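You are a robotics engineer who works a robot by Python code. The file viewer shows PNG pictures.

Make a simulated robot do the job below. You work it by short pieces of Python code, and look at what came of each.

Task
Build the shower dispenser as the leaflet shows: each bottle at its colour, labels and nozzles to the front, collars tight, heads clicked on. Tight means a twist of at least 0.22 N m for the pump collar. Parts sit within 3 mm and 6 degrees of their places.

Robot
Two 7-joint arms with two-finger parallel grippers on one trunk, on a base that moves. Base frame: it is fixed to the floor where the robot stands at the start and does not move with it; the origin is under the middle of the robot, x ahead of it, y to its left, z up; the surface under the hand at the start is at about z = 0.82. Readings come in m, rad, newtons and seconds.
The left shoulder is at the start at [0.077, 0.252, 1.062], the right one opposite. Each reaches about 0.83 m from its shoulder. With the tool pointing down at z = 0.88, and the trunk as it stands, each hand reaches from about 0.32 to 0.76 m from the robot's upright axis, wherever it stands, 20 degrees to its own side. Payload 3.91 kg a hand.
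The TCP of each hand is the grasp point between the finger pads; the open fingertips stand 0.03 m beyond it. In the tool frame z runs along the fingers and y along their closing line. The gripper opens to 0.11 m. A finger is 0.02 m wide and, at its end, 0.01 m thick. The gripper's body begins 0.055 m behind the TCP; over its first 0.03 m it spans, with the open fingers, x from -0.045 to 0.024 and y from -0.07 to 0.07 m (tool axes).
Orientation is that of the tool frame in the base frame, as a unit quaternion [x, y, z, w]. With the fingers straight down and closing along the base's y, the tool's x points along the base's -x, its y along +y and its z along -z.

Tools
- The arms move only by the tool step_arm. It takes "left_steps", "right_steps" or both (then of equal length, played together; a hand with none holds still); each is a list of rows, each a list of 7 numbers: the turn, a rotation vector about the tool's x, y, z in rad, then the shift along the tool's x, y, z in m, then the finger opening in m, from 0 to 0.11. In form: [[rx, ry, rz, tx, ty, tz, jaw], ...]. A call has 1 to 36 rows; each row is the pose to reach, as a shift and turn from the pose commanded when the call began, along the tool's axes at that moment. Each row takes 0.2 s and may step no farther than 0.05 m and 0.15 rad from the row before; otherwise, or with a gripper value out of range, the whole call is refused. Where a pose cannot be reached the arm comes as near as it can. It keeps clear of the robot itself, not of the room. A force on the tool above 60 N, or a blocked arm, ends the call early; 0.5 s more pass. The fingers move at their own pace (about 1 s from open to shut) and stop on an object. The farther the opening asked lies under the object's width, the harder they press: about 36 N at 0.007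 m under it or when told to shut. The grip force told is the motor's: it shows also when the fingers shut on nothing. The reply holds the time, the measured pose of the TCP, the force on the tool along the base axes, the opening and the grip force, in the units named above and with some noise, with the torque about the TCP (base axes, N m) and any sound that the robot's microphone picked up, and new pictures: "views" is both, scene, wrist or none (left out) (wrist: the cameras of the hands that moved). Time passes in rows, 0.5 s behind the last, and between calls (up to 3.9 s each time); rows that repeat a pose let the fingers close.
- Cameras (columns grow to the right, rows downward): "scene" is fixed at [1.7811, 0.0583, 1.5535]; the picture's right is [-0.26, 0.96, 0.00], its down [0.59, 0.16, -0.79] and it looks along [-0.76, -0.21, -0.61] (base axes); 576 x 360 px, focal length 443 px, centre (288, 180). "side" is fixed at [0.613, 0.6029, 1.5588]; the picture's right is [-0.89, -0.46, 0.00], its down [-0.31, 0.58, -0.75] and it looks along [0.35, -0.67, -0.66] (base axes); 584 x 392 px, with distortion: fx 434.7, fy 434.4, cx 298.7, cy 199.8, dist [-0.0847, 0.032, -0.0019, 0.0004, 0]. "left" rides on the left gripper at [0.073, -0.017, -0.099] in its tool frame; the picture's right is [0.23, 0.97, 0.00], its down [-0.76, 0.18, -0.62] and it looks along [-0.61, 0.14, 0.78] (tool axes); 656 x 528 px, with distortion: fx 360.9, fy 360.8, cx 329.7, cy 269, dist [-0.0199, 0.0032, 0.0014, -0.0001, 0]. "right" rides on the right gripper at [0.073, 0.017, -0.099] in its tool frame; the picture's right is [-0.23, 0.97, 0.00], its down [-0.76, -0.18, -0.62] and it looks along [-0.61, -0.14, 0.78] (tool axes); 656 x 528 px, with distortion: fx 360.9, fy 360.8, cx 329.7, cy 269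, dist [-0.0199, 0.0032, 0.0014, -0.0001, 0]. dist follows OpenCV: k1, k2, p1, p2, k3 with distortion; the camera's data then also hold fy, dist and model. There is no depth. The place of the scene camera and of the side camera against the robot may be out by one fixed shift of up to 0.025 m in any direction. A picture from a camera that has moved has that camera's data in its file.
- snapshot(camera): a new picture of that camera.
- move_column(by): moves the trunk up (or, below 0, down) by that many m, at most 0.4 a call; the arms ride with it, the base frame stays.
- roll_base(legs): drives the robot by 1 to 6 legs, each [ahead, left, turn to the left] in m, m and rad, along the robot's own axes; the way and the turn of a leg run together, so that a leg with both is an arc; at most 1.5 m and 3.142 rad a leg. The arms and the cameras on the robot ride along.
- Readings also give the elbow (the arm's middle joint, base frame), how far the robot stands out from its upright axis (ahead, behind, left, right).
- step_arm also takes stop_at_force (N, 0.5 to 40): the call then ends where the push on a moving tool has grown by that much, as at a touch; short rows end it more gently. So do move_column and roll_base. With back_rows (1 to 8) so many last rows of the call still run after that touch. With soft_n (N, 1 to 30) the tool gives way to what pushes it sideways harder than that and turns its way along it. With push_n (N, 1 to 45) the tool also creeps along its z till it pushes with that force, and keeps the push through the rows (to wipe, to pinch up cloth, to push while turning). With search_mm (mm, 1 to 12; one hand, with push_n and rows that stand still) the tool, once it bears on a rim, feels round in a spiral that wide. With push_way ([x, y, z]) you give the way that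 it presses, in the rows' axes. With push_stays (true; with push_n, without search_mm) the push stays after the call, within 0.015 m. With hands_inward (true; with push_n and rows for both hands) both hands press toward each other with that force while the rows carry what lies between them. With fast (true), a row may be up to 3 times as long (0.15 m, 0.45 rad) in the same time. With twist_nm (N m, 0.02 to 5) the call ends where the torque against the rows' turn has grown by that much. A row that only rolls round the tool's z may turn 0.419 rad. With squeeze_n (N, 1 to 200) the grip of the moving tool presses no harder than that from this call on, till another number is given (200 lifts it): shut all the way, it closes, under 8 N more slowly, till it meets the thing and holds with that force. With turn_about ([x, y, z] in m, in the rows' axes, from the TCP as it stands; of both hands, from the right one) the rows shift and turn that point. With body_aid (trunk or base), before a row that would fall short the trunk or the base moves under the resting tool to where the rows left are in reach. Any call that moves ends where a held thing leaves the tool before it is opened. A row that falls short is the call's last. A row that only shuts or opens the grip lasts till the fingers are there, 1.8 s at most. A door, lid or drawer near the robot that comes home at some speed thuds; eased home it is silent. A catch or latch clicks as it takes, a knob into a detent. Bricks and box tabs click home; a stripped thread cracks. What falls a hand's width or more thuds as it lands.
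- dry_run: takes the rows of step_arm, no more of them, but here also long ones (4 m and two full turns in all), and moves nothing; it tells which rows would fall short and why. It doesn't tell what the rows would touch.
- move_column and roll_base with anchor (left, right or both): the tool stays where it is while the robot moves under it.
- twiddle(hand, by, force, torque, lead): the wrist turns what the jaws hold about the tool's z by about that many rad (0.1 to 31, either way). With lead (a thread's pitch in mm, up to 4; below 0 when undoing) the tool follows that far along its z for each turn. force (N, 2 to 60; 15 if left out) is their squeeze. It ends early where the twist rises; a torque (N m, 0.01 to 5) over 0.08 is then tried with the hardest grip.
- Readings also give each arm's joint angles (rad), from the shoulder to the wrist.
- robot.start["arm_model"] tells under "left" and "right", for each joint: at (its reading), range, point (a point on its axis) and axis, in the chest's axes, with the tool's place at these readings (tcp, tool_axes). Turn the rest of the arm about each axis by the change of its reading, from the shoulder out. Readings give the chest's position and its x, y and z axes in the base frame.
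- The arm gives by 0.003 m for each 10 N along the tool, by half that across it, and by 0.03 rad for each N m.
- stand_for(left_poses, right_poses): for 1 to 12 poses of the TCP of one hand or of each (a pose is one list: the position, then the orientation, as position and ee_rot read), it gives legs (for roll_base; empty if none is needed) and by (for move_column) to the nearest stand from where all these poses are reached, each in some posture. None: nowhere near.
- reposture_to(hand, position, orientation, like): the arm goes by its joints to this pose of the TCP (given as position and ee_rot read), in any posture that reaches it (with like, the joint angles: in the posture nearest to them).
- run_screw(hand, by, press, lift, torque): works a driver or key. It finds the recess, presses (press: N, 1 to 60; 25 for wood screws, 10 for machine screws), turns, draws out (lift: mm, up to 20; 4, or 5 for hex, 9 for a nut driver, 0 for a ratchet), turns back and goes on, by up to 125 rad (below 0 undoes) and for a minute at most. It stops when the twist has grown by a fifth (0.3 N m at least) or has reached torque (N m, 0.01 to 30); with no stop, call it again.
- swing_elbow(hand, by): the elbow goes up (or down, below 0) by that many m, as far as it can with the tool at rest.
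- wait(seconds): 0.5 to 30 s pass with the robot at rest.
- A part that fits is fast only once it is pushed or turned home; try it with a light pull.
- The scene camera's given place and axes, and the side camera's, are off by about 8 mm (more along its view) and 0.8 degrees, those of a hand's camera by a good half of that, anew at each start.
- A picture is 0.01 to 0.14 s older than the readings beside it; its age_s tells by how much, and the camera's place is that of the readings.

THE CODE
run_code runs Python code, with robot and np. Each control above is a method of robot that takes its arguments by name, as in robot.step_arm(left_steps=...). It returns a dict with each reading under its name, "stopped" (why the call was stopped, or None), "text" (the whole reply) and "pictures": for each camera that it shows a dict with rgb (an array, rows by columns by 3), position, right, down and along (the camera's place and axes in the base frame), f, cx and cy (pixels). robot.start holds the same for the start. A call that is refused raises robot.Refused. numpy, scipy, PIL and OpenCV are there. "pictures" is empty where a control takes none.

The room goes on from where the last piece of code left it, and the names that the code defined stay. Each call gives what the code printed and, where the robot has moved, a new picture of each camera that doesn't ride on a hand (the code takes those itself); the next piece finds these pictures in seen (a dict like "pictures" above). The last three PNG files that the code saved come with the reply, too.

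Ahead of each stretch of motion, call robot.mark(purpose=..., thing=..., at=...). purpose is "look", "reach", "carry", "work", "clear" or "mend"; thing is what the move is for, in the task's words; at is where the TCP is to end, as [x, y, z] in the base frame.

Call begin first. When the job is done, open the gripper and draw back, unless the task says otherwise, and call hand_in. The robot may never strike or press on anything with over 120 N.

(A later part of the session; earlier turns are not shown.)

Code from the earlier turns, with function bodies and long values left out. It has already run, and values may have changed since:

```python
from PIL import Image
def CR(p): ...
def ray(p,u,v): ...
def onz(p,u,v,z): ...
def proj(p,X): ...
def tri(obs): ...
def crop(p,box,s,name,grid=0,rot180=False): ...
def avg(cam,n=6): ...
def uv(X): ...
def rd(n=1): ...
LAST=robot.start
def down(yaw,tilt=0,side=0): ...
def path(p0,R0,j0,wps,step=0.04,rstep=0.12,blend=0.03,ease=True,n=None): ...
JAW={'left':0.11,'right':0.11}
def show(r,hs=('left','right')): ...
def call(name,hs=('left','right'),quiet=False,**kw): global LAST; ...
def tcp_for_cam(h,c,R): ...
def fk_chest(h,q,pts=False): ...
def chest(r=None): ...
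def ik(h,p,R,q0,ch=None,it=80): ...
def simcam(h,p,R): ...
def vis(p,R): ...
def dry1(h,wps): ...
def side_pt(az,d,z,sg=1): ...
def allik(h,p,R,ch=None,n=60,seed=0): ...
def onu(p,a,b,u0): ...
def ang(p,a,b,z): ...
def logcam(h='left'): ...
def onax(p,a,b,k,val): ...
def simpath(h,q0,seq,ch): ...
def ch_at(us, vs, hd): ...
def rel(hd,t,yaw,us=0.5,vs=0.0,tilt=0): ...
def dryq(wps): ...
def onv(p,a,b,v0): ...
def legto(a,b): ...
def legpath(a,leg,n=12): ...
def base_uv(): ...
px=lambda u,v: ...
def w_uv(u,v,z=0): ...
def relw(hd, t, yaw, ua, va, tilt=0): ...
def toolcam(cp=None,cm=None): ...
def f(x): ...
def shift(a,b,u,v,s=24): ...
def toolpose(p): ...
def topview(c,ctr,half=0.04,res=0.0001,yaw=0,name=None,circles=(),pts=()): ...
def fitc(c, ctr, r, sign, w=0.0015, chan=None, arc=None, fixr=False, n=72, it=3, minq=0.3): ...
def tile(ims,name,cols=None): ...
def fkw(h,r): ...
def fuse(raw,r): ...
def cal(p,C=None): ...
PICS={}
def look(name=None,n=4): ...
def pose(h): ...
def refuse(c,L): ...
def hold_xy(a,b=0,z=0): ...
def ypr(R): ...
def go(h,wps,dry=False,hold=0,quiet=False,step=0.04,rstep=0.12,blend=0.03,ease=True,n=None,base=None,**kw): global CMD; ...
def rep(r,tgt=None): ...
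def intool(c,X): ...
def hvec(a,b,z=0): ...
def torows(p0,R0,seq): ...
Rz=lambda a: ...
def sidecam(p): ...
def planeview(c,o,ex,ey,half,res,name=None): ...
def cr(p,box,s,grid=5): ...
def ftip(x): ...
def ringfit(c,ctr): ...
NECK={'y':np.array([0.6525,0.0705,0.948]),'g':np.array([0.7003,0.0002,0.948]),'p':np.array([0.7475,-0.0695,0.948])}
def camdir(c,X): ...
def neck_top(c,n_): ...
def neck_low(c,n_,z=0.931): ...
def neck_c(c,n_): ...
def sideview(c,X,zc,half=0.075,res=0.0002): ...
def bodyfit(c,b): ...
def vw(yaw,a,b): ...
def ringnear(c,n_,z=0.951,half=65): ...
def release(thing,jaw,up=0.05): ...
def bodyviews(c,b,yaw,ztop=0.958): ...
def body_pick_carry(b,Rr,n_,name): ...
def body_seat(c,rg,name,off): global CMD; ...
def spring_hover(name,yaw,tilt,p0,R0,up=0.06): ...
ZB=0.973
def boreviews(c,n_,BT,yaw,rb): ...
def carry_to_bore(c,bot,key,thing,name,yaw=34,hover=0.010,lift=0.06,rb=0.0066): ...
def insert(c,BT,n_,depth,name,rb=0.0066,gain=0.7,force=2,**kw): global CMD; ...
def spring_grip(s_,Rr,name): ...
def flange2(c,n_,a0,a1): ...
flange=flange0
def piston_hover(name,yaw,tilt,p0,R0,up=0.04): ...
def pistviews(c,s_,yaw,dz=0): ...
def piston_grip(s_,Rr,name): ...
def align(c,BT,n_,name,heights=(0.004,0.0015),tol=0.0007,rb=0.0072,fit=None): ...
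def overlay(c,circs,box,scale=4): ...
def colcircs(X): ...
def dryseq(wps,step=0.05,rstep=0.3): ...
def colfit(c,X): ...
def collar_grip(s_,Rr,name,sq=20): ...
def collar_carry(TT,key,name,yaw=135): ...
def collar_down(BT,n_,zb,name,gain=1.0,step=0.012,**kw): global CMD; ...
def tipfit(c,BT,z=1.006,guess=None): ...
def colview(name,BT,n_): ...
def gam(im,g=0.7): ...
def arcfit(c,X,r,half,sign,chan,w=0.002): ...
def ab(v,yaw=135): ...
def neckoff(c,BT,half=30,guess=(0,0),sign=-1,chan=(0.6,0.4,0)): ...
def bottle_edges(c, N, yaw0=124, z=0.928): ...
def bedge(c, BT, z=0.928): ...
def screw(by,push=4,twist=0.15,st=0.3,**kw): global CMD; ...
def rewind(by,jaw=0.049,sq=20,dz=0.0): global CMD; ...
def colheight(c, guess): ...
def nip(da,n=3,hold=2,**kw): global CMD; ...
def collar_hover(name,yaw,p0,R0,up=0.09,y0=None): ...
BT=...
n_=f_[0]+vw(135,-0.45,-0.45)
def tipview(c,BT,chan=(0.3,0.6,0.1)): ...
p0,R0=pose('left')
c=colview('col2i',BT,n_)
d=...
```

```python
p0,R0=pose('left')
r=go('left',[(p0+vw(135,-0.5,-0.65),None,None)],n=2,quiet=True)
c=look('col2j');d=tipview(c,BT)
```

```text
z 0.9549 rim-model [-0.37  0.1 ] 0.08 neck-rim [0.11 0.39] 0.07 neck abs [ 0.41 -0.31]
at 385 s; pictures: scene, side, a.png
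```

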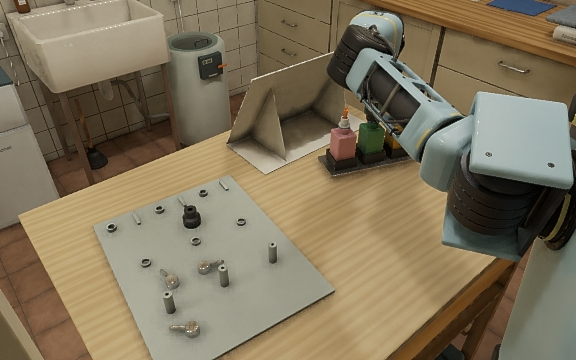

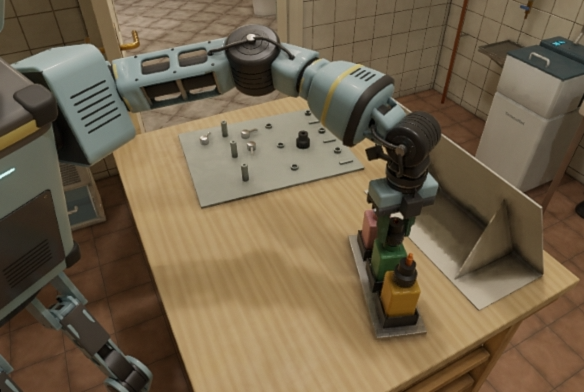

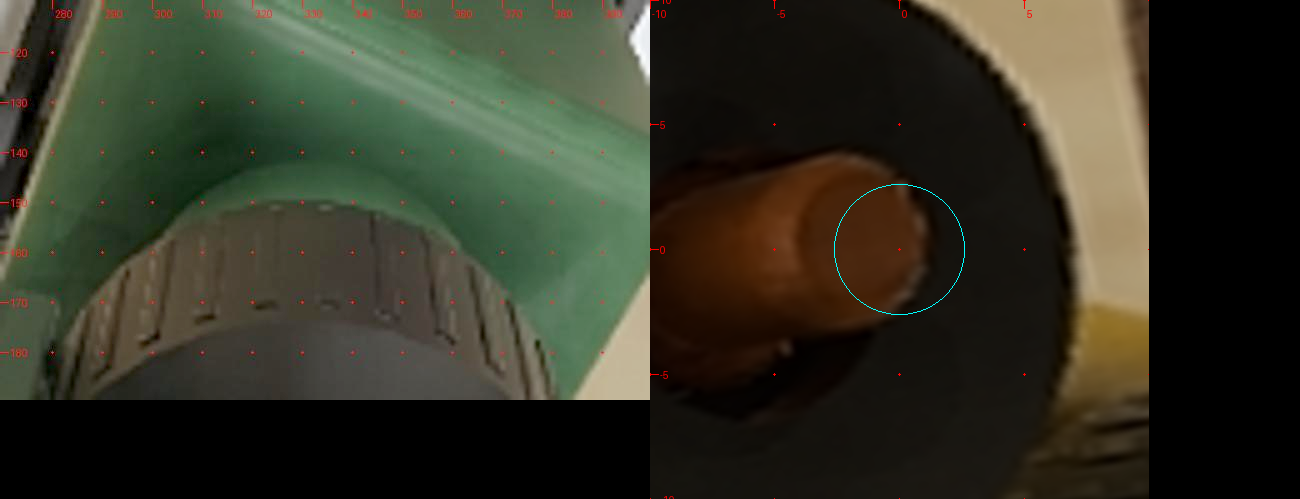

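```python
p0,R0=pose('left')
r=go('left',[(p0+[0,0,-0.018],None,None)],step=0.003,stop_at_force=4,soft_n=2);CMD=None
c=colview('col2k',BT,n_)
try: d=neckoff(c,BT,chan=(0.3,0.6,0.1))
except Exception as ex: print(ex)
```

```text
t 387.1 stop: stopped in row 8 (left hand): the force on the tool changed by as much as was asked; the commanded pose now lies on the row's line, as far along as the tool got | pose [ 0.7009 -0.0004  0.9763] [135.24  -0.1   -0.17] F [0.7, -0.4, 0.7] T [-0.06, -0.01, -0.01] w 0.04 g 20.9 q [-0.981, 2.325, 0.997, 1.016, -1.211, 1.319, 2.527] elb [ 1.   -0.02  1.23]
   err mm [0.3 0.4 5. ] deg [-0.02 -0.03  0.03] | fk-cmd [-1.3  0.8  5.2] [-0.03  0.1  -0.03] | read-fk [ 2.3 -1.5 -0. ] [-0.01 -0.15 -0.04] chest [1.2897, 0.4378, 1.1989]
   + left joints allow a turn about the tool's z of [5.411, -0.524]
   + stopped in row 8 (left hand) the force on the tool changed by as much as was asked; the commanded pose now lies on the row's line, as far along as the tool got
bottom [0.7006 0.0002 0.942 ] off mm [0.4172 1.396 ]
z 0.9420 rim-model [0.17 0.3 ] 0.1 neck-rim [-1.44 -1.69] 0.08 neck abs [-0.58 -2.67]
at 387 s; pictures: scene, side, a.png
```

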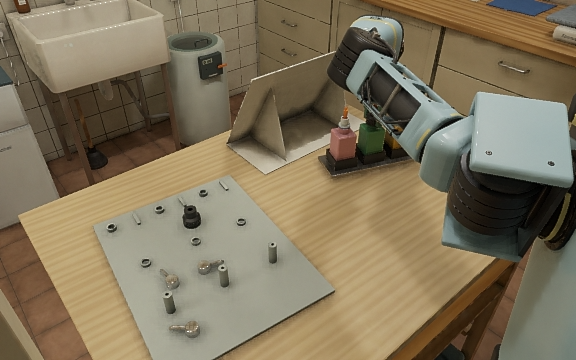

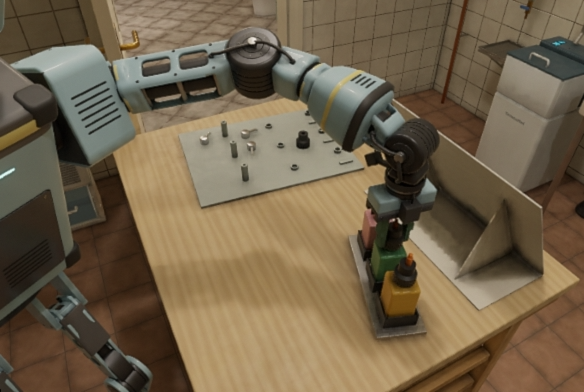

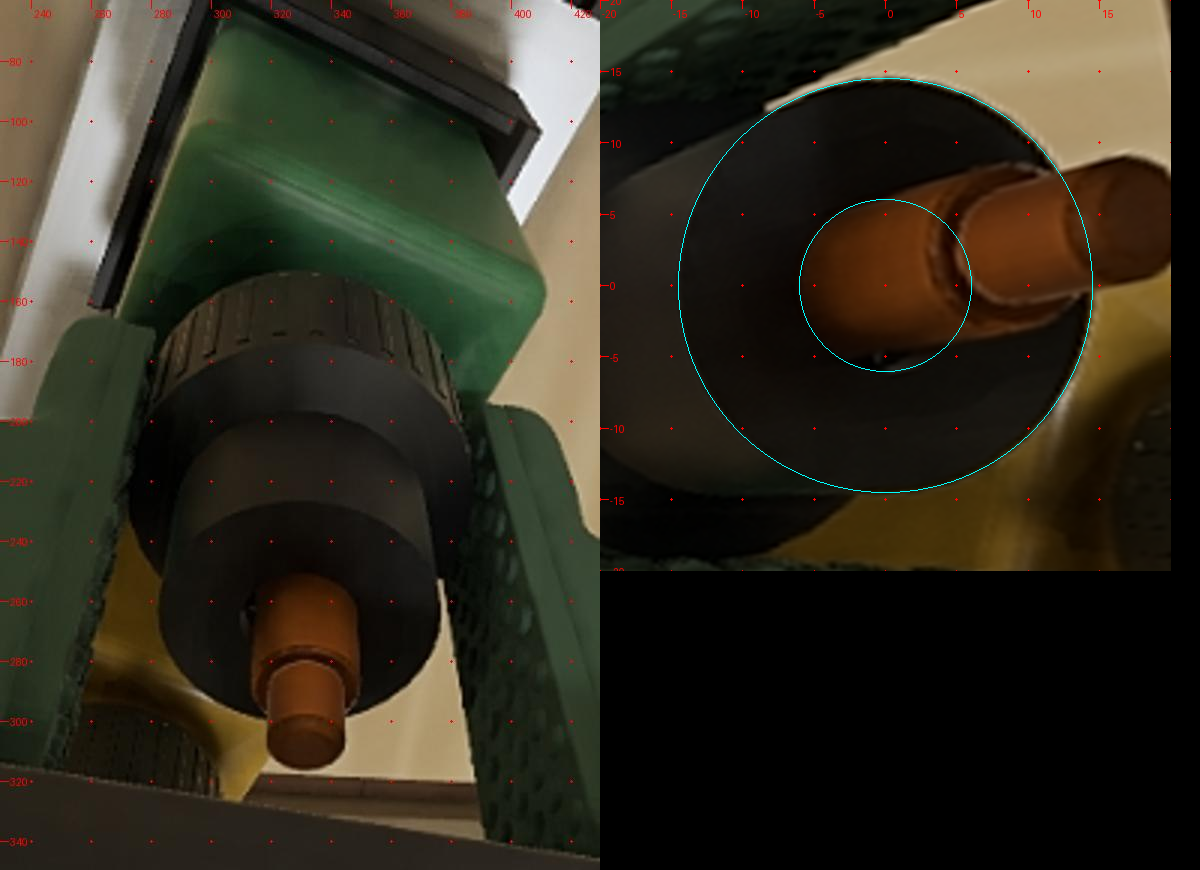

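```python
robot.mark(purpose='work',thing='pump collar',at=[0.7005,-0.0005,0.968])
def run_down(name):
    for i in range(5):
        if i:
            rewind(5.2,dz=-0.0007)
            go('left',[(None,None,0.0)],squeeze_n=20,quiet=True)
        r=screw(5.2)
        c=look(name+'r%d'%i)
        if r['stopped'] or pose('left')[0][2]<0.9665: break
    tile([gam(cr(PICS[name+'r%d'%j],(250,110,410,360),3,10)) for j in range(i+1)][-4:],'a.png');return r,c
r,c=run_down('col2')
```

```text
t 391.3 stop: None | pose [ 0.7009 -0.0005  0.9744] [-162.67    0.1    -0.13] F [0.2, 0.1, 4.1] T [-0.04, -0.06, 0.0] w 0.04 g 21.4 q [-1.011, 2.316, 1.051, 1.014, -1.248, 1.337, -2.665] elb [ 1.   -0.02  1.23]
   + left joints allow a turn about the tool's z of [0.349, -5.76]
turned deg 297.90999999999997 dz mm [ 0.0405 -0.0566 -1.8474]
t 395.0 stop: None | pose [0.7    0.0002 0.9734] [135.67  -0.2   -0.08] F [-0.2, -0.3, 0.2] T [-0.01, -0.02, 0.02] w 0.0488 g 0.1 q [-0.81, 2.468, 0.508, 1.012, -0.812, 1.138, 2.416] elb [0.99 0.01 1.27]
   + left joints allow a turn about the tool's z of [5.411, -0.698]
t 400.1 stop: None | pose [ 0.7003 -0.0001  0.9718] [-162.88   -0.02   -0.01] F [0.9, -0.5, 4.1] T [-0.04, -0.04, 0.0] w 0.0403 g 17.7 q [-0.955, 2.347, 0.909, 1.012, -1.15, 1.279, -2.69] elb [ 0.99 -0.02  1.24]
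   + left joints allow a turn about the tool's z of [0.349, -5.76]
turned deg 298.2 dz mm [ 0.3494 -0.4455 -1.4492]
t 404.0 stop: None | pose [0.6998 0.0007 0.9722] [135.32  -0.05   0.14] F [0.2, 0.5, 0.2] T [0.0, 0.01, 0.02] w 0.0492 g 0.1 q [-0.763, 2.536, 0.342, 1.023, -0.651, 1.077, 2.351] elb [0.98 0.02 1.29]
   + left joints allow a turn about the tool's z of [5.411, -0.698]
t 409.0 stop: None | pose [0.7007 0.0001 0.9695] [-162.34    0.06    0.09] F [0.7, -0.8, 2.5] T [-0.04, -0.07, 0.03] w 0.0395 g 17.5 q [-0.93, 2.358, 0.86, 1.014, -1.117, 1.262, -2.686] elb [ 1.   -0.02  1.24]
   + left joints allow a turn about the tool's z of [0.349, -5.76]
turned deg 297.55 dz mm [ 0.565  -0.6621 -2.6808]
t 412.7 stop: None | pose [ 0.7009 -0.0002  0.9658] [135.26  -0.06  -0.16] F [0.5, 0.7, 0.6] T [0.01, 0.0, -0.01] w 0.0487 g 0.0 q [-0.773, 2.566, 0.278, 1.011, -0.569, 1.054, 2.311] elb [0.98 0.03 1.29]
   + left joints allow a turn about the tool's z of [5.411, -0.698]
t 417.0 stop: stopped in row 14 (left hand): the torque grew by the amount asked; the commanded pose is now the measured one | pose [ 0.7003 -0.0004  0.9651] [-61.22   0.3   -0.13] F [0.4, -0.4, -0.1] T [0.02, 0.01, -0.22] w 0.0385 g 20.8 q [-0.88, 2.402, 0.691, 1.019, -0.981, 1.183, -0.96] elb [ 0.99 -0.01  1.26]
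   + left joints allow a turn about the tool's z of [2.094, -4.014]
   + stopped in row 14 (left hand) the torque grew by the amount asked; the commanded pose is now the measured one
turned deg 196.45 dz mm [-0.4539 -0.175  -1.0232]
at 417 s; pictures: scene, side, a.png
```

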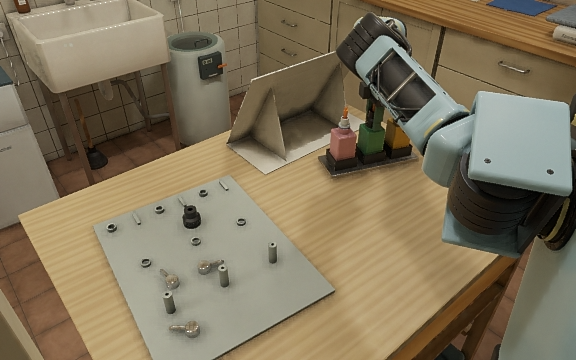

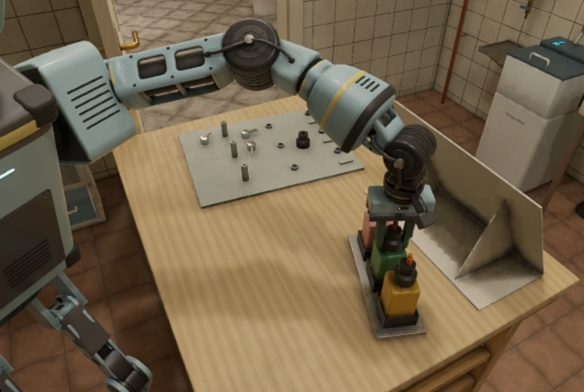

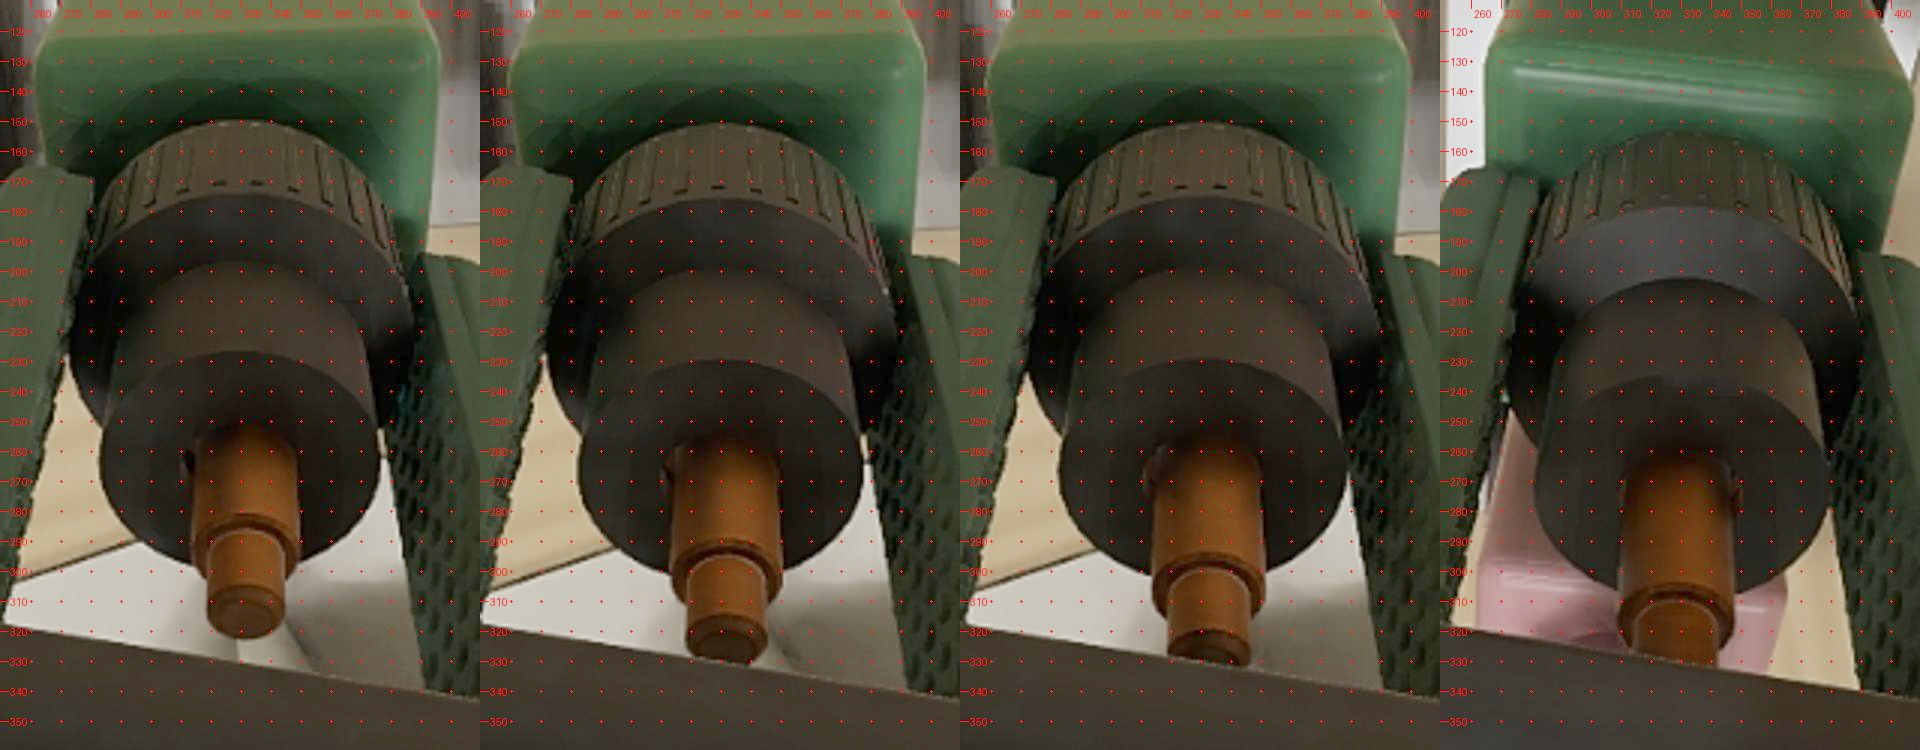

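```python
def tighten(T=0.32,amax=0.6,st=0.017,**kw):
    global CMD
    T0=LAST['left_wrist_torque'][2];n=int(amax/st)
    rows=[[0,0,st*(i+1),0,0,0,JAW['left']] for i in range(n)];y0=ypr(pose('left')[1])[0]
    r=call('step_arm','left',True,left_steps=rows,twist_nm=max(T-T0,0.05),**kw);CMD=None;rep(r);print('T0',T0,'turned',y0-ypr(pose('left')[1])[0]);return r
r=tighten()
c=look('col2s')
tile([gam(cr(PICS[k],(260,120,400,240),4,10)) for k in ['col2r3','col2s']]+[topview(c,np.r_[n_[:2],0.865],0.07,0.00029,yaw=124)],'a.png')
```

```text
t 422.3 stop: stopped in row 13 (left hand): the torque grew by the amount asked; the commanded pose is now the measured one | pose [ 0.7003 -0.0007  0.9655] [-72.06   0.31  -0.09] F [-0.6, -0.4, 0.0] T [0.0, 0.02, 0.06] w 0.0385 g 20.5 q [-0.888, 2.398, 0.709, 1.012, -0.991, 1.192, -1.148] elb [ 0.99 -0.01  1.25]
   + left joints allow a turn about the tool's z of [1.92, -4.189]
   + stopped in row 13 (left hand) the torque grew by the amount asked; the commanded pose is now the measured one
T0 -0.22 turned 10.840000000000003
at 422 s; pictures: scene, side, a.png
```

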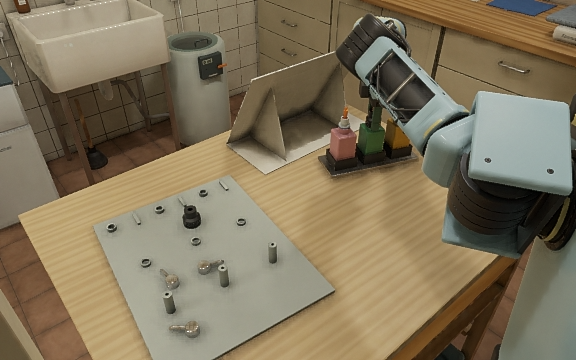

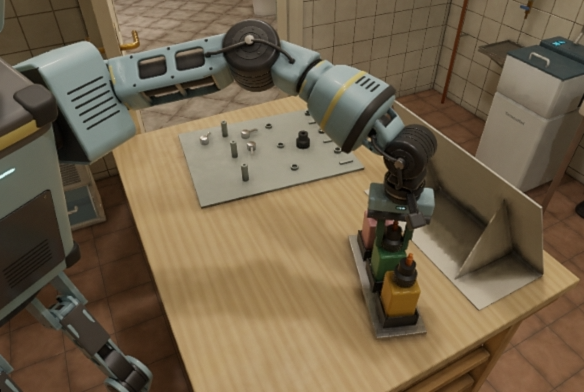

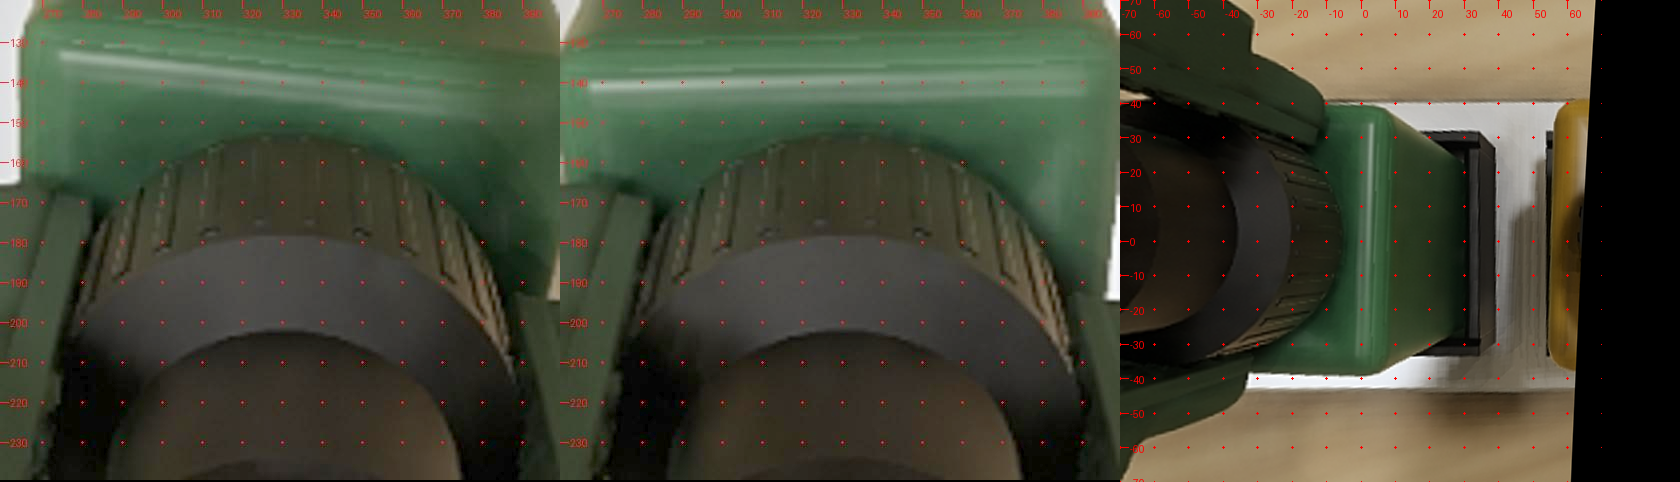

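```python
p0,R0=release('pump collar',0.056,0.09)
cg=look('col2w');Image.fromarray(cg['rgb']).save('b.png')
res=collar_hover('col3',135,p0,R0,up=0.095)
if res: c,s_,Rr=res
```

```text
t 429.5 stop: None | pose [ 1.0795 -0.3657  0.9081] [135.13   0.2   -0.15] F [0.3, 0.0, -0.5] T [-0.02, 0.01, -0.04] w 0.0596 g 0.1 q [-0.443, 1.244, 0.915, 1.019, -1.808, 1.525, 1.623] elb [ 1.28 -0.14  1.12]
   err mm [0.3 1.5 0.1] deg [-0.03 -0.25  0.14] | fk-cmd [-0.6  1.   0.4] [-0.03 -0.07  0.14] | read-fk [ 1.   1.1 -0.1] [ 0.01 -0.27 -0.07] chest [1.291, 0.4368, 1.1984]
   + left joints allow a turn about the tool's z of [4.538, -1.396]
hole [ 1.0802 -0.3677  0.8722] 5.92 0.034 boss [ 1.0803 -0.3677  0.8722] 14.41 0.04
at 430 s; pictures: scene, side, b.png, a.png
```

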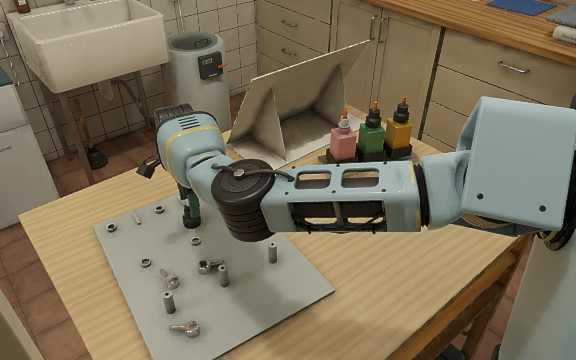

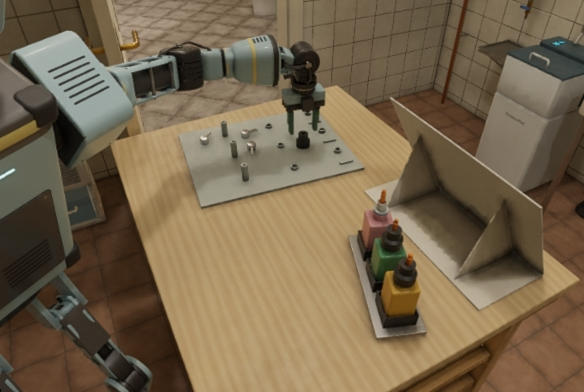

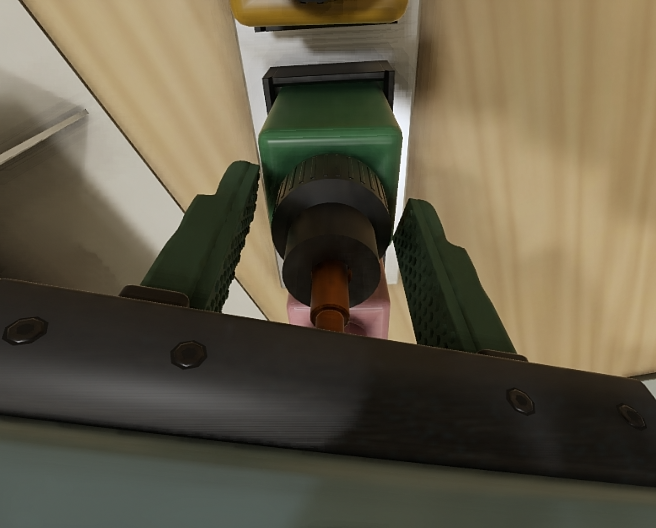

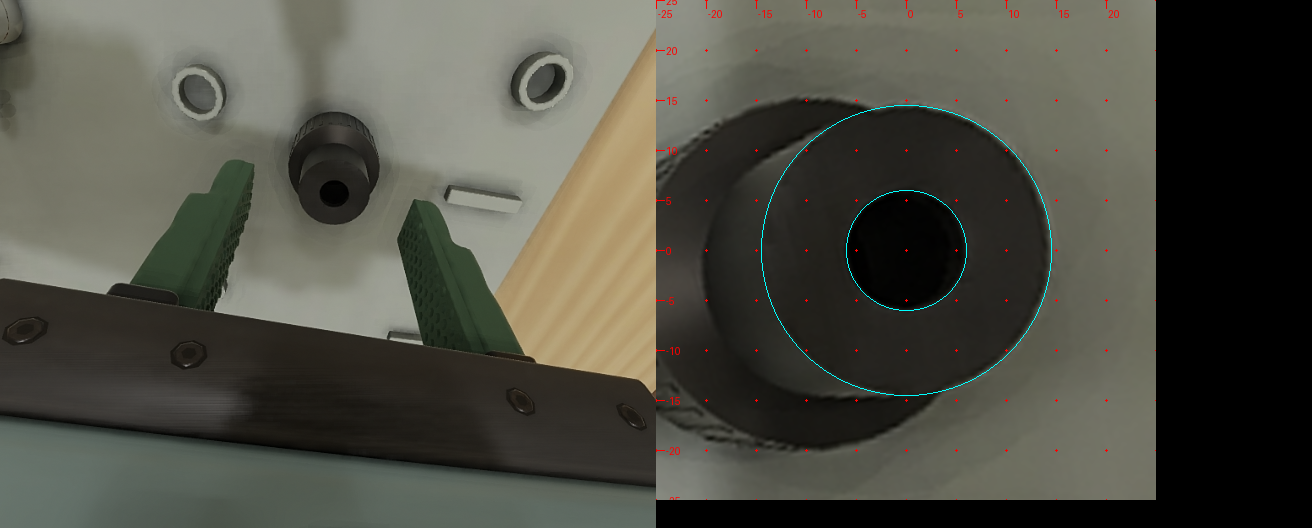

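```python
c,s3,TT=collar_grip(s_,Rr,'col3')
def collar_carry(TT,key,name,yaw=135,via=(0.54,0.36)):
    BT=TT+[0,0,0.0432];p0,R0=pose('left');R2=down(yaw,0)
    n_=np.r_[NECK[key][:2],ZB];tg=np.r_[n_[:2],1.011]-R2.apply(BT)
    w=[(p0+[0,0,0.07],R0,None),(w_uv(*via,1.062),down((yaw+ypr(R0)[0])/2,0),None),(tg+[0,0,0.022],R2,None),(tg,R2,None)]
    if not go('left',w+[(tg-[0,0,0.08],None,None)],dry=True): return
    robot.mark(purpose='carry',thing='pump collar',at=list(tg-[0,0,0.068]))
    go('left',w,blend=0.015)
    c=look(name+'c');return c,BT,n_
res=collar_carry(TT,'p','col3')
if res:
    c,BT,n_=res
    f_=flange(c,n_,-70,30);bt=c['tcp']+c['R'].apply(BT);print(f_,(bt-f_[0])*1000)
    N=np.r_[f_[0][:2],0.931]
    nb,e2=arcfit(c,N,0.015,55,-1,(0.6,0.2,0.2),w=0.002);rg,e3=arcfit(c,N+[0,0,0.017],0.015,55,-1,(-1,0,1),w=0.002);fl,e4=arcfit(c,N+[0,0,0.020],0.0154,55,-1,(0,1,0),w=0.002)
    print('neck',ab(nb-N),round(e2,2),'ring',ab(rg-N),round(e3,2),'flange',ab(fl-N),round(e4,2))
    tile([cr(c,(230,60,430,300),3,20),topview(c,f_[0]-[0,0,0.0205],0.024,0.00008,yaw=135,circles=[(f_[0],0.0152),(f_[0],0.0103)])],'a.png')
```

```text
hole [ 1.0798 -0.3675  0.8722] 5.93 0.026 boss [ 1.0798 -0.3675  0.8722] 14.45 0.041
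in tool [-1.216  -1.1282  1.3769]
t 433.0 stop: None | pose [ 1.0797 -0.367   0.8626] [135.07  -0.14  -0.17] F [-0.8, 0.6, 0.2] T [-0.02, 0.0, -0.01] w 0.04 g 17.7 q [-0.344, 1.255, 0.682, 0.932, -1.735, 1.395, 1.59] elb [ 1.28 -0.14  1.11]
   err mm [-0.1  0.  -0.2] deg [ 0.02  0.01 -0.  ] | fk-cmd [-0.4  0.1 -0.5] [-0.13  0.03  0.3 ] | read-fk [-0.4 -0.   1.2] [ 0.05  0.06 -0.  ] chest [1.291, 0.4369, 1.1984]
   + left_mean force [0.02, -0.16, -0.17]
   + left joints allow a turn about the tool's z of [4.538, -1.396]
hole [ 1.0801 -0.3671  0.8722] 5.97 0.024 boss [ 1.0801 -0.3671  0.8722] 14.46 0.039
top in tool [ 0.3486 -0.2279 -9.6462]
t 436.8 stop: None | pose [ 0.7482 -0.0688  1.0451] [134.61   0.01  -0.23] F [-0.1, 0.4, -0.4] T [-0.03, 0.02, -0.01] w 0.0397 g 17.8 q [-0.792, 2.124, 1.002, 1.133, -1.285, 1.48, 2.449] elb [ 1.05 -0.07  1.26]
   err mm [0.8 2.1 0.5] deg [ 0.15 -0.17 -0.39] | fk-cmd [-1.5  1.5  0.6] [ 0.04 -0.08 -0.09] | read-fk [ 0.8 -0.  -0.1] [ 0.02 -0.06 -0.05] chest [1.2903, 0.4379, 1.1977]
   + left joints allow a turn about the tool's z of [5.411, -0.524]
(array([ 0.748 , -0.0702,  0.973 ]), 0.07183395232816282) [ 0.7043  1.4397 38.541 ]
neck [-0.3  -0.83] 0.07 ring [-0.84 -0.57] 0.09 flange [-0.13 -0.07] 0.06
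at 437 s; pictures: scene, side, a.png
```

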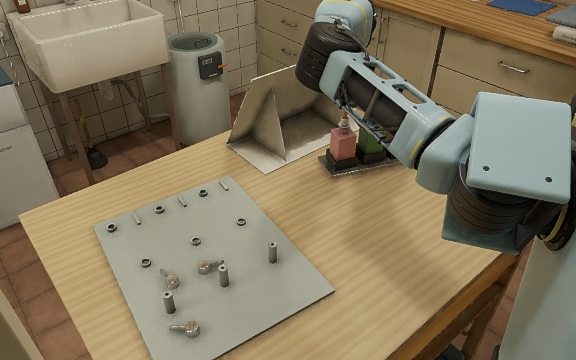

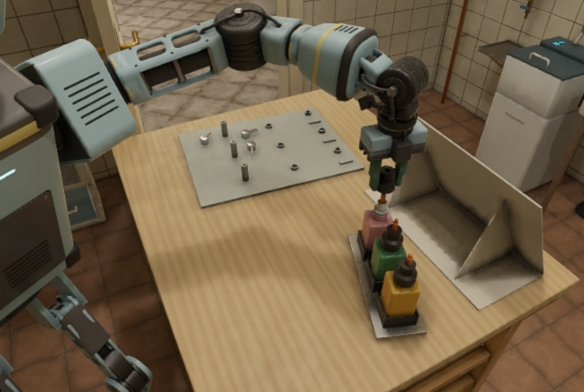

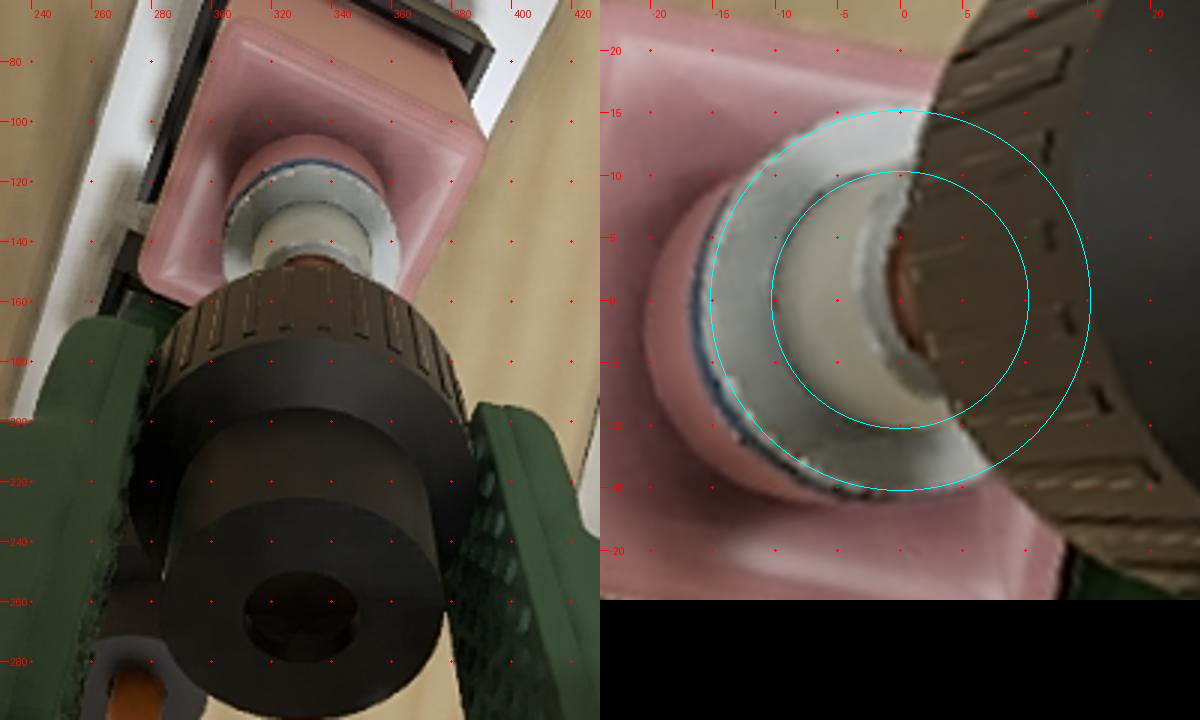

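```python
n_=f_[0]+vw(135,0.4,-0.5)
PK=(0.6,0.2,0.2)
c=collar_down(BT,n_,0.9640,'col3d',gain=0.8)
d=tipview(c,BT,PK)
for i,dz in enumerate([-0.004,-0.002]):
    e_=d-vw(135,0.2,0.15)
    if np.linalg.norm(e_)<0.00045: break
    p0,R0=pose('left')
    r=go('left',[(p0+0.65*e_+[0,0,dz],None,None)],n=3,quiet=True)
    c=look('col3e%d'%i);d=tipview(c,BT,PK)
```

```text
t 438.2 stop: None | pose [ 0.7473 -0.0697  0.9965] [134.61   0.06  -0.2 ] F [-0.1, -0.2, -0.1] T [-0.03, 0.04, -0.02] w 0.0397 g 17.7 q [-0.869, 2.124, 0.965, 1.14, -1.272, 1.37, 2.445] elb [ 1.05 -0.07  1.24]
   err mm [-0.4 -0.3 -1. ] deg [-0.05 -0.01  0.  ] | fk-cmd [-1.1  1.3 -0.8] [ 0.02 -0.15 -0.17] | read-fk [-0.5 -0.7  0.4] [-0.06  0.05  0.02] chest [1.2901, 0.4382, 1.1977]
   + left joints allow a turn about the tool's z of [5.411, -0.524]
bottom [ 0.7478 -0.0697  0.963 ] off mm [-0.2995 -0.1295]
z 0.9630 rim-model [-0.49  0.1 ] 0.15 neck-rim [ 0.31 -0.37] 0.06 neck abs [-0.06  0.03]
z 0.9596 rim-model [-0.39  0.15] 0.08 neck-rim [0.34 0.82] 0.06 neck abs [-0.84 -0.2 ]
z 0.9565 rim-model [-0.39  0.14] 0.08 neck-rim [-0.15 -0.08] 0.04 neck abs [-1.42 -0.13]
at 440 s; pictures: scene, side, a.png
```

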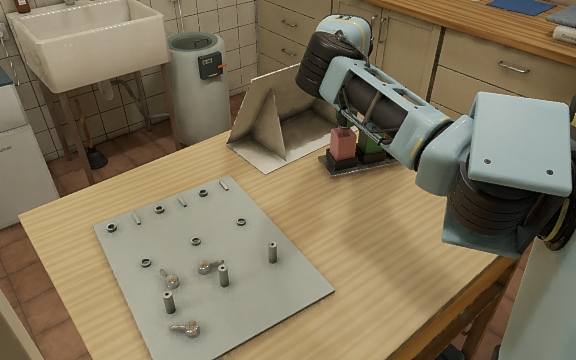

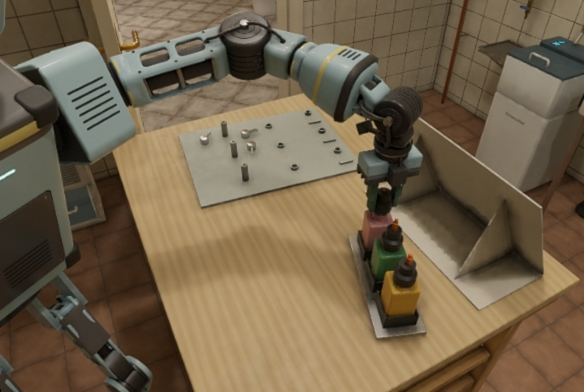

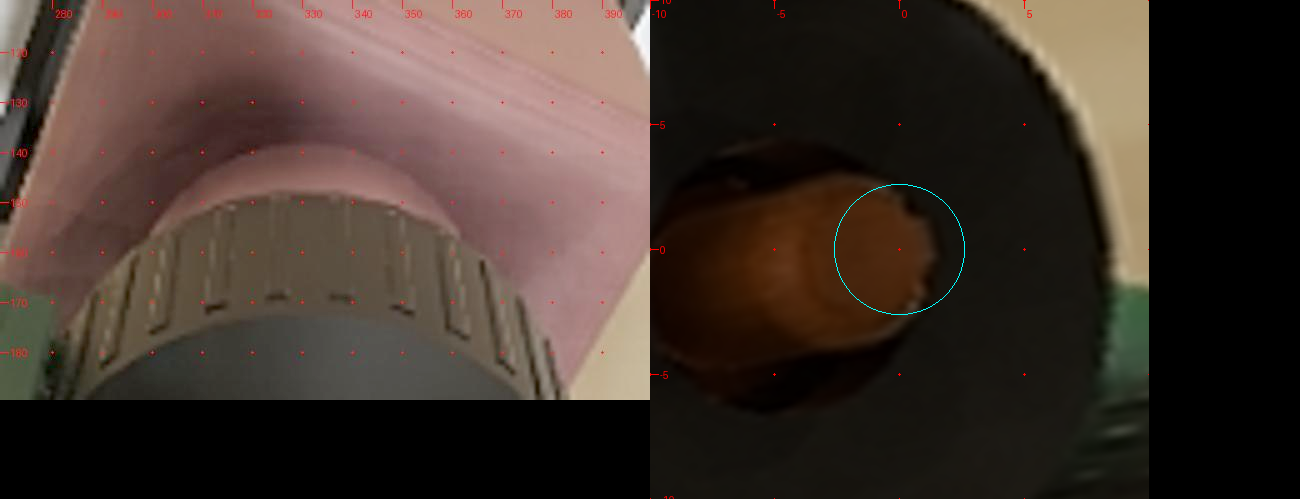

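```python
p0,R0=pose('left')
r=go('left',[(p0+vw(135,-0.15,-0.1)+[0,0,-0.002],None,None),(p0+vw(135,-0.15,-0.1)+[0,0,-0.020],None,None)],step=0.003,blend=0.0005,stop_at_force=4,soft_n=2);CMD=None
c=colview('col3k',BT,n_)
try: d=neckoff(c,BT,chan=PK)
except Exception as ex: print(ex)
```

```text
t 442.2 stop: stopped in row 9 (left hand): the force on the tool changed by as much as was asked; the commanded pose now lies on the row's line, as far along as the tool got | pose [ 0.7483 -0.0703  0.9763] [134.57   0.07  -0.2 ] F [-0.3, -0.5, -0.5] T [0.01, 0.04, 0.05] w 0.0397 g 17.3 q [-0.901, 2.128, 0.948, 1.14, -1.264, 1.323, 2.443] elb [ 1.05 -0.07  1.23]
   err mm [-0.3 -0.2  6.2] deg [ 0.04 -0.04 -0.04] | fk-cmd [-0.8  1.5  4.9] [ 0.   -0.15 -0.23] | read-fk [ 0.5 -1.7  1. ] [0.06 0.01 0.09] chest [1.2899, 0.4382, 1.1976]
   + left joints allow a turn about the tool's z of [5.411, -0.524]
   + stopped in row 9 (left hand) the force on the tool changed by as much as was asked; the commanded pose now lies on the row's line, as far along as the tool got
bottom [ 0.7488 -0.0703  0.9427] off mm [ 0.6676 -0.7266]
z 0.9427 rim-model [0.09 0.49] 0.23 neck-rim [-1.21 -1.59] 0.12 neck abs [-2.11 -1.07]
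at 442 s; pictures: scene, side, a.png
```

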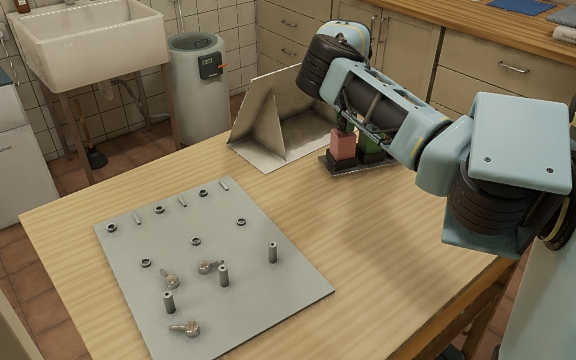

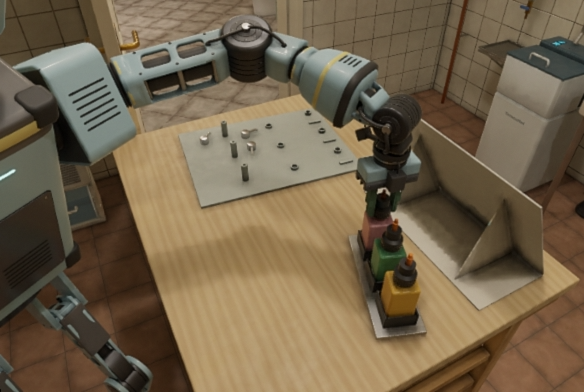

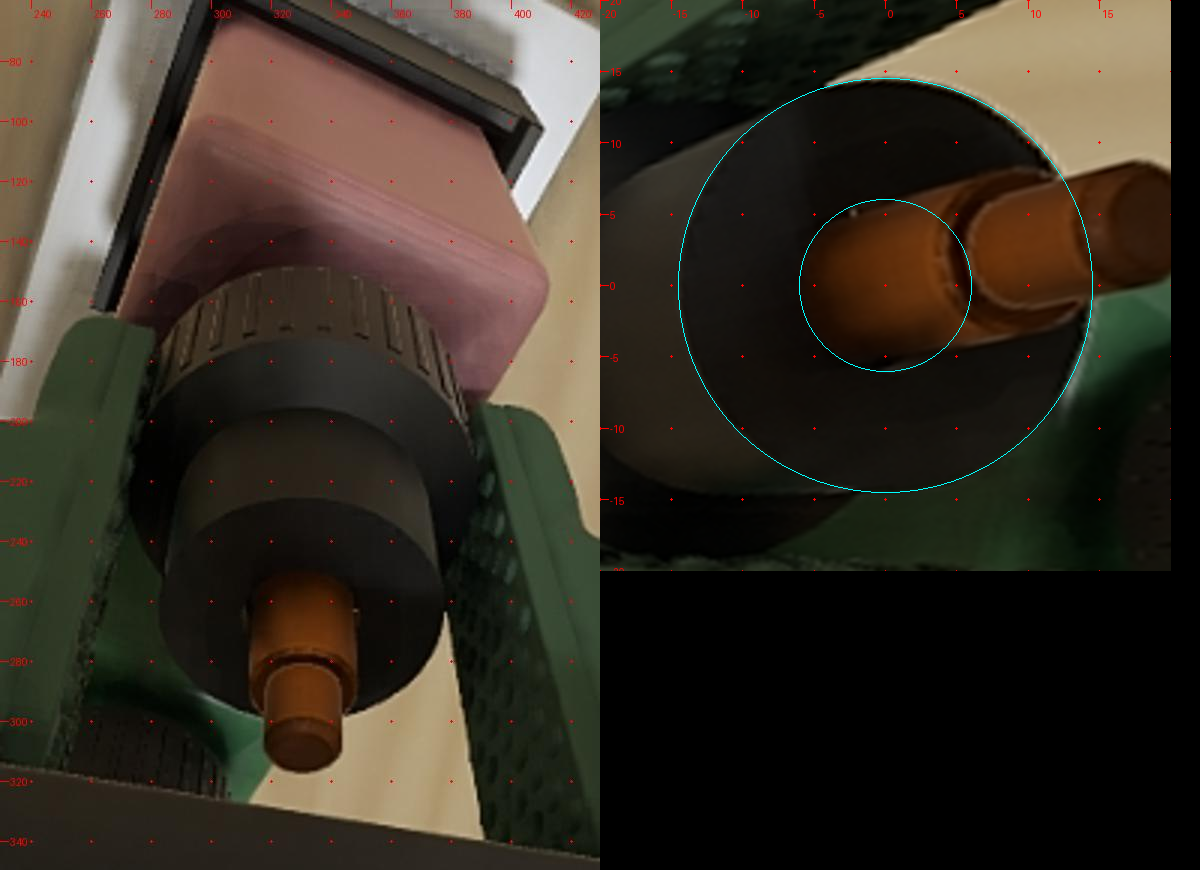

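```python
robot.mark(purpose='work',thing='pump collar',at=[0.7483,-0.0703,0.968])
r,c=run_down('col3')
```

```text
t 446.4 stop: None | pose [ 0.748  -0.0701  0.9744] [-163.45   -0.04   -0.04] F [-1.4, -0.4, 2.9] T [0.02, 0.01, 0.08] w 0.0397 g 17.0 q [-0.913, 2.124, 0.963, 1.141, -1.274, 1.319, -2.756] elb [ 1.05 -0.07  1.23]
   + left joints allow a turn about the tool's z of [0.175, -6.109]
turned deg 298.02 dz mm [-0.2924  0.1484 -1.9235]
t 449.9 stop: None | pose [ 0.7484 -0.0702  0.9737] [134.73  -0.07  -0.1 ] F [-0.6, -0.3, 0.2] T [0.01, -0.04, -0.01] w 0.0489 g 0.1 q [-0.71, 2.255, 0.506, 1.14, -0.962, 1.15, 2.36] elb [ 1.03 -0.05  1.28]
   + left joints allow a turn about the tool's z of [5.411, -0.698]
t 455.2 stop: None | pose [ 0.7481 -0.07    0.9733] [-163.62    0.03    0.05] F [0.7, -0.4, 3.6] T [0.0, 0.04, 0.0] w 0.0405 g 17.1 q [-0.853, 2.154, 0.836, 1.138, -1.199, 1.272, -2.775] elb [ 1.04 -0.07  1.24]
   + left joints allow a turn about the tool's z of [0.175, -6.109]
turned deg 298.45000000000005 dz mm [-0.3611  0.152  -0.5778]
t 459.1 stop: None | pose [ 0.7476 -0.07    0.9729] [134.71   0.07  -0.02] F [-0.5, 0.1, 0.0] T [-0.01, -0.01, 0.03] w 0.0494 g 0.0 q [-0.635, 2.424, 0.157, 1.138, -0.609, 1.012, 2.21] elb [ 1.02 -0.01  1.3 ]
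   + left joints allow a turn about the tool's z of [5.411, -0.873]
t 464.4 stop: None | pose [ 0.748  -0.0701  0.9704] [-163.44    0.17   -0.18] F [0.0, -0.1, 3.6] T [-0.07, 0.13, 0.04] w 0.0399 g 17.5 q [-0.819, 2.18, 0.745, 1.129, -1.133, 1.236, -2.793] elb [ 1.04 -0.06  1.25]
   + left joints allow a turn about the tool's z of [0.175, -6.109]
turned deg 298.21000000000004 dz mm [ 0.3347  0.2449 -2.3956]
t 467.9 stop: None | pose [ 0.7478 -0.07    0.969 ] [134.78   0.09  -0.5 ] F [-0.6, -0.8, 0.7] T [0.0, 0.02, -0.02] w 0.0487 g 0.0 q [-0.641, 2.513, 0.005, 1.126, -0.398, 0.97, 2.1] elb [1.   0.01 1.31]
   + left joints allow a turn about the tool's z of [5.411, -0.873]
t 472.0 stop: stopped in row 14 (left hand): the torque grew by the amount asked; the commanded pose is now the measured one | pose [ 0.7474 -0.0694  0.9676] [-58.73   0.09  -0.09] F [0.4, 1.1, 0.1] T [0.0, 0.01, -0.23] w 0.0386 g 20.8 q [-0.728, 2.255, 0.511, 1.14, -0.965, 1.134, -1.014] elb [ 1.03 -0.05  1.27]
   + left joints allow a turn about the tool's z of [2.094, -4.189]
   + stopped in row 14 (left hand) the torque grew by the amount asked; the commanded pose is now the measured one
turned deg 193.57 dz mm [-0.517   0.4467 -1.8596]
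at 472 s; pictures: scene, side, a.png
```

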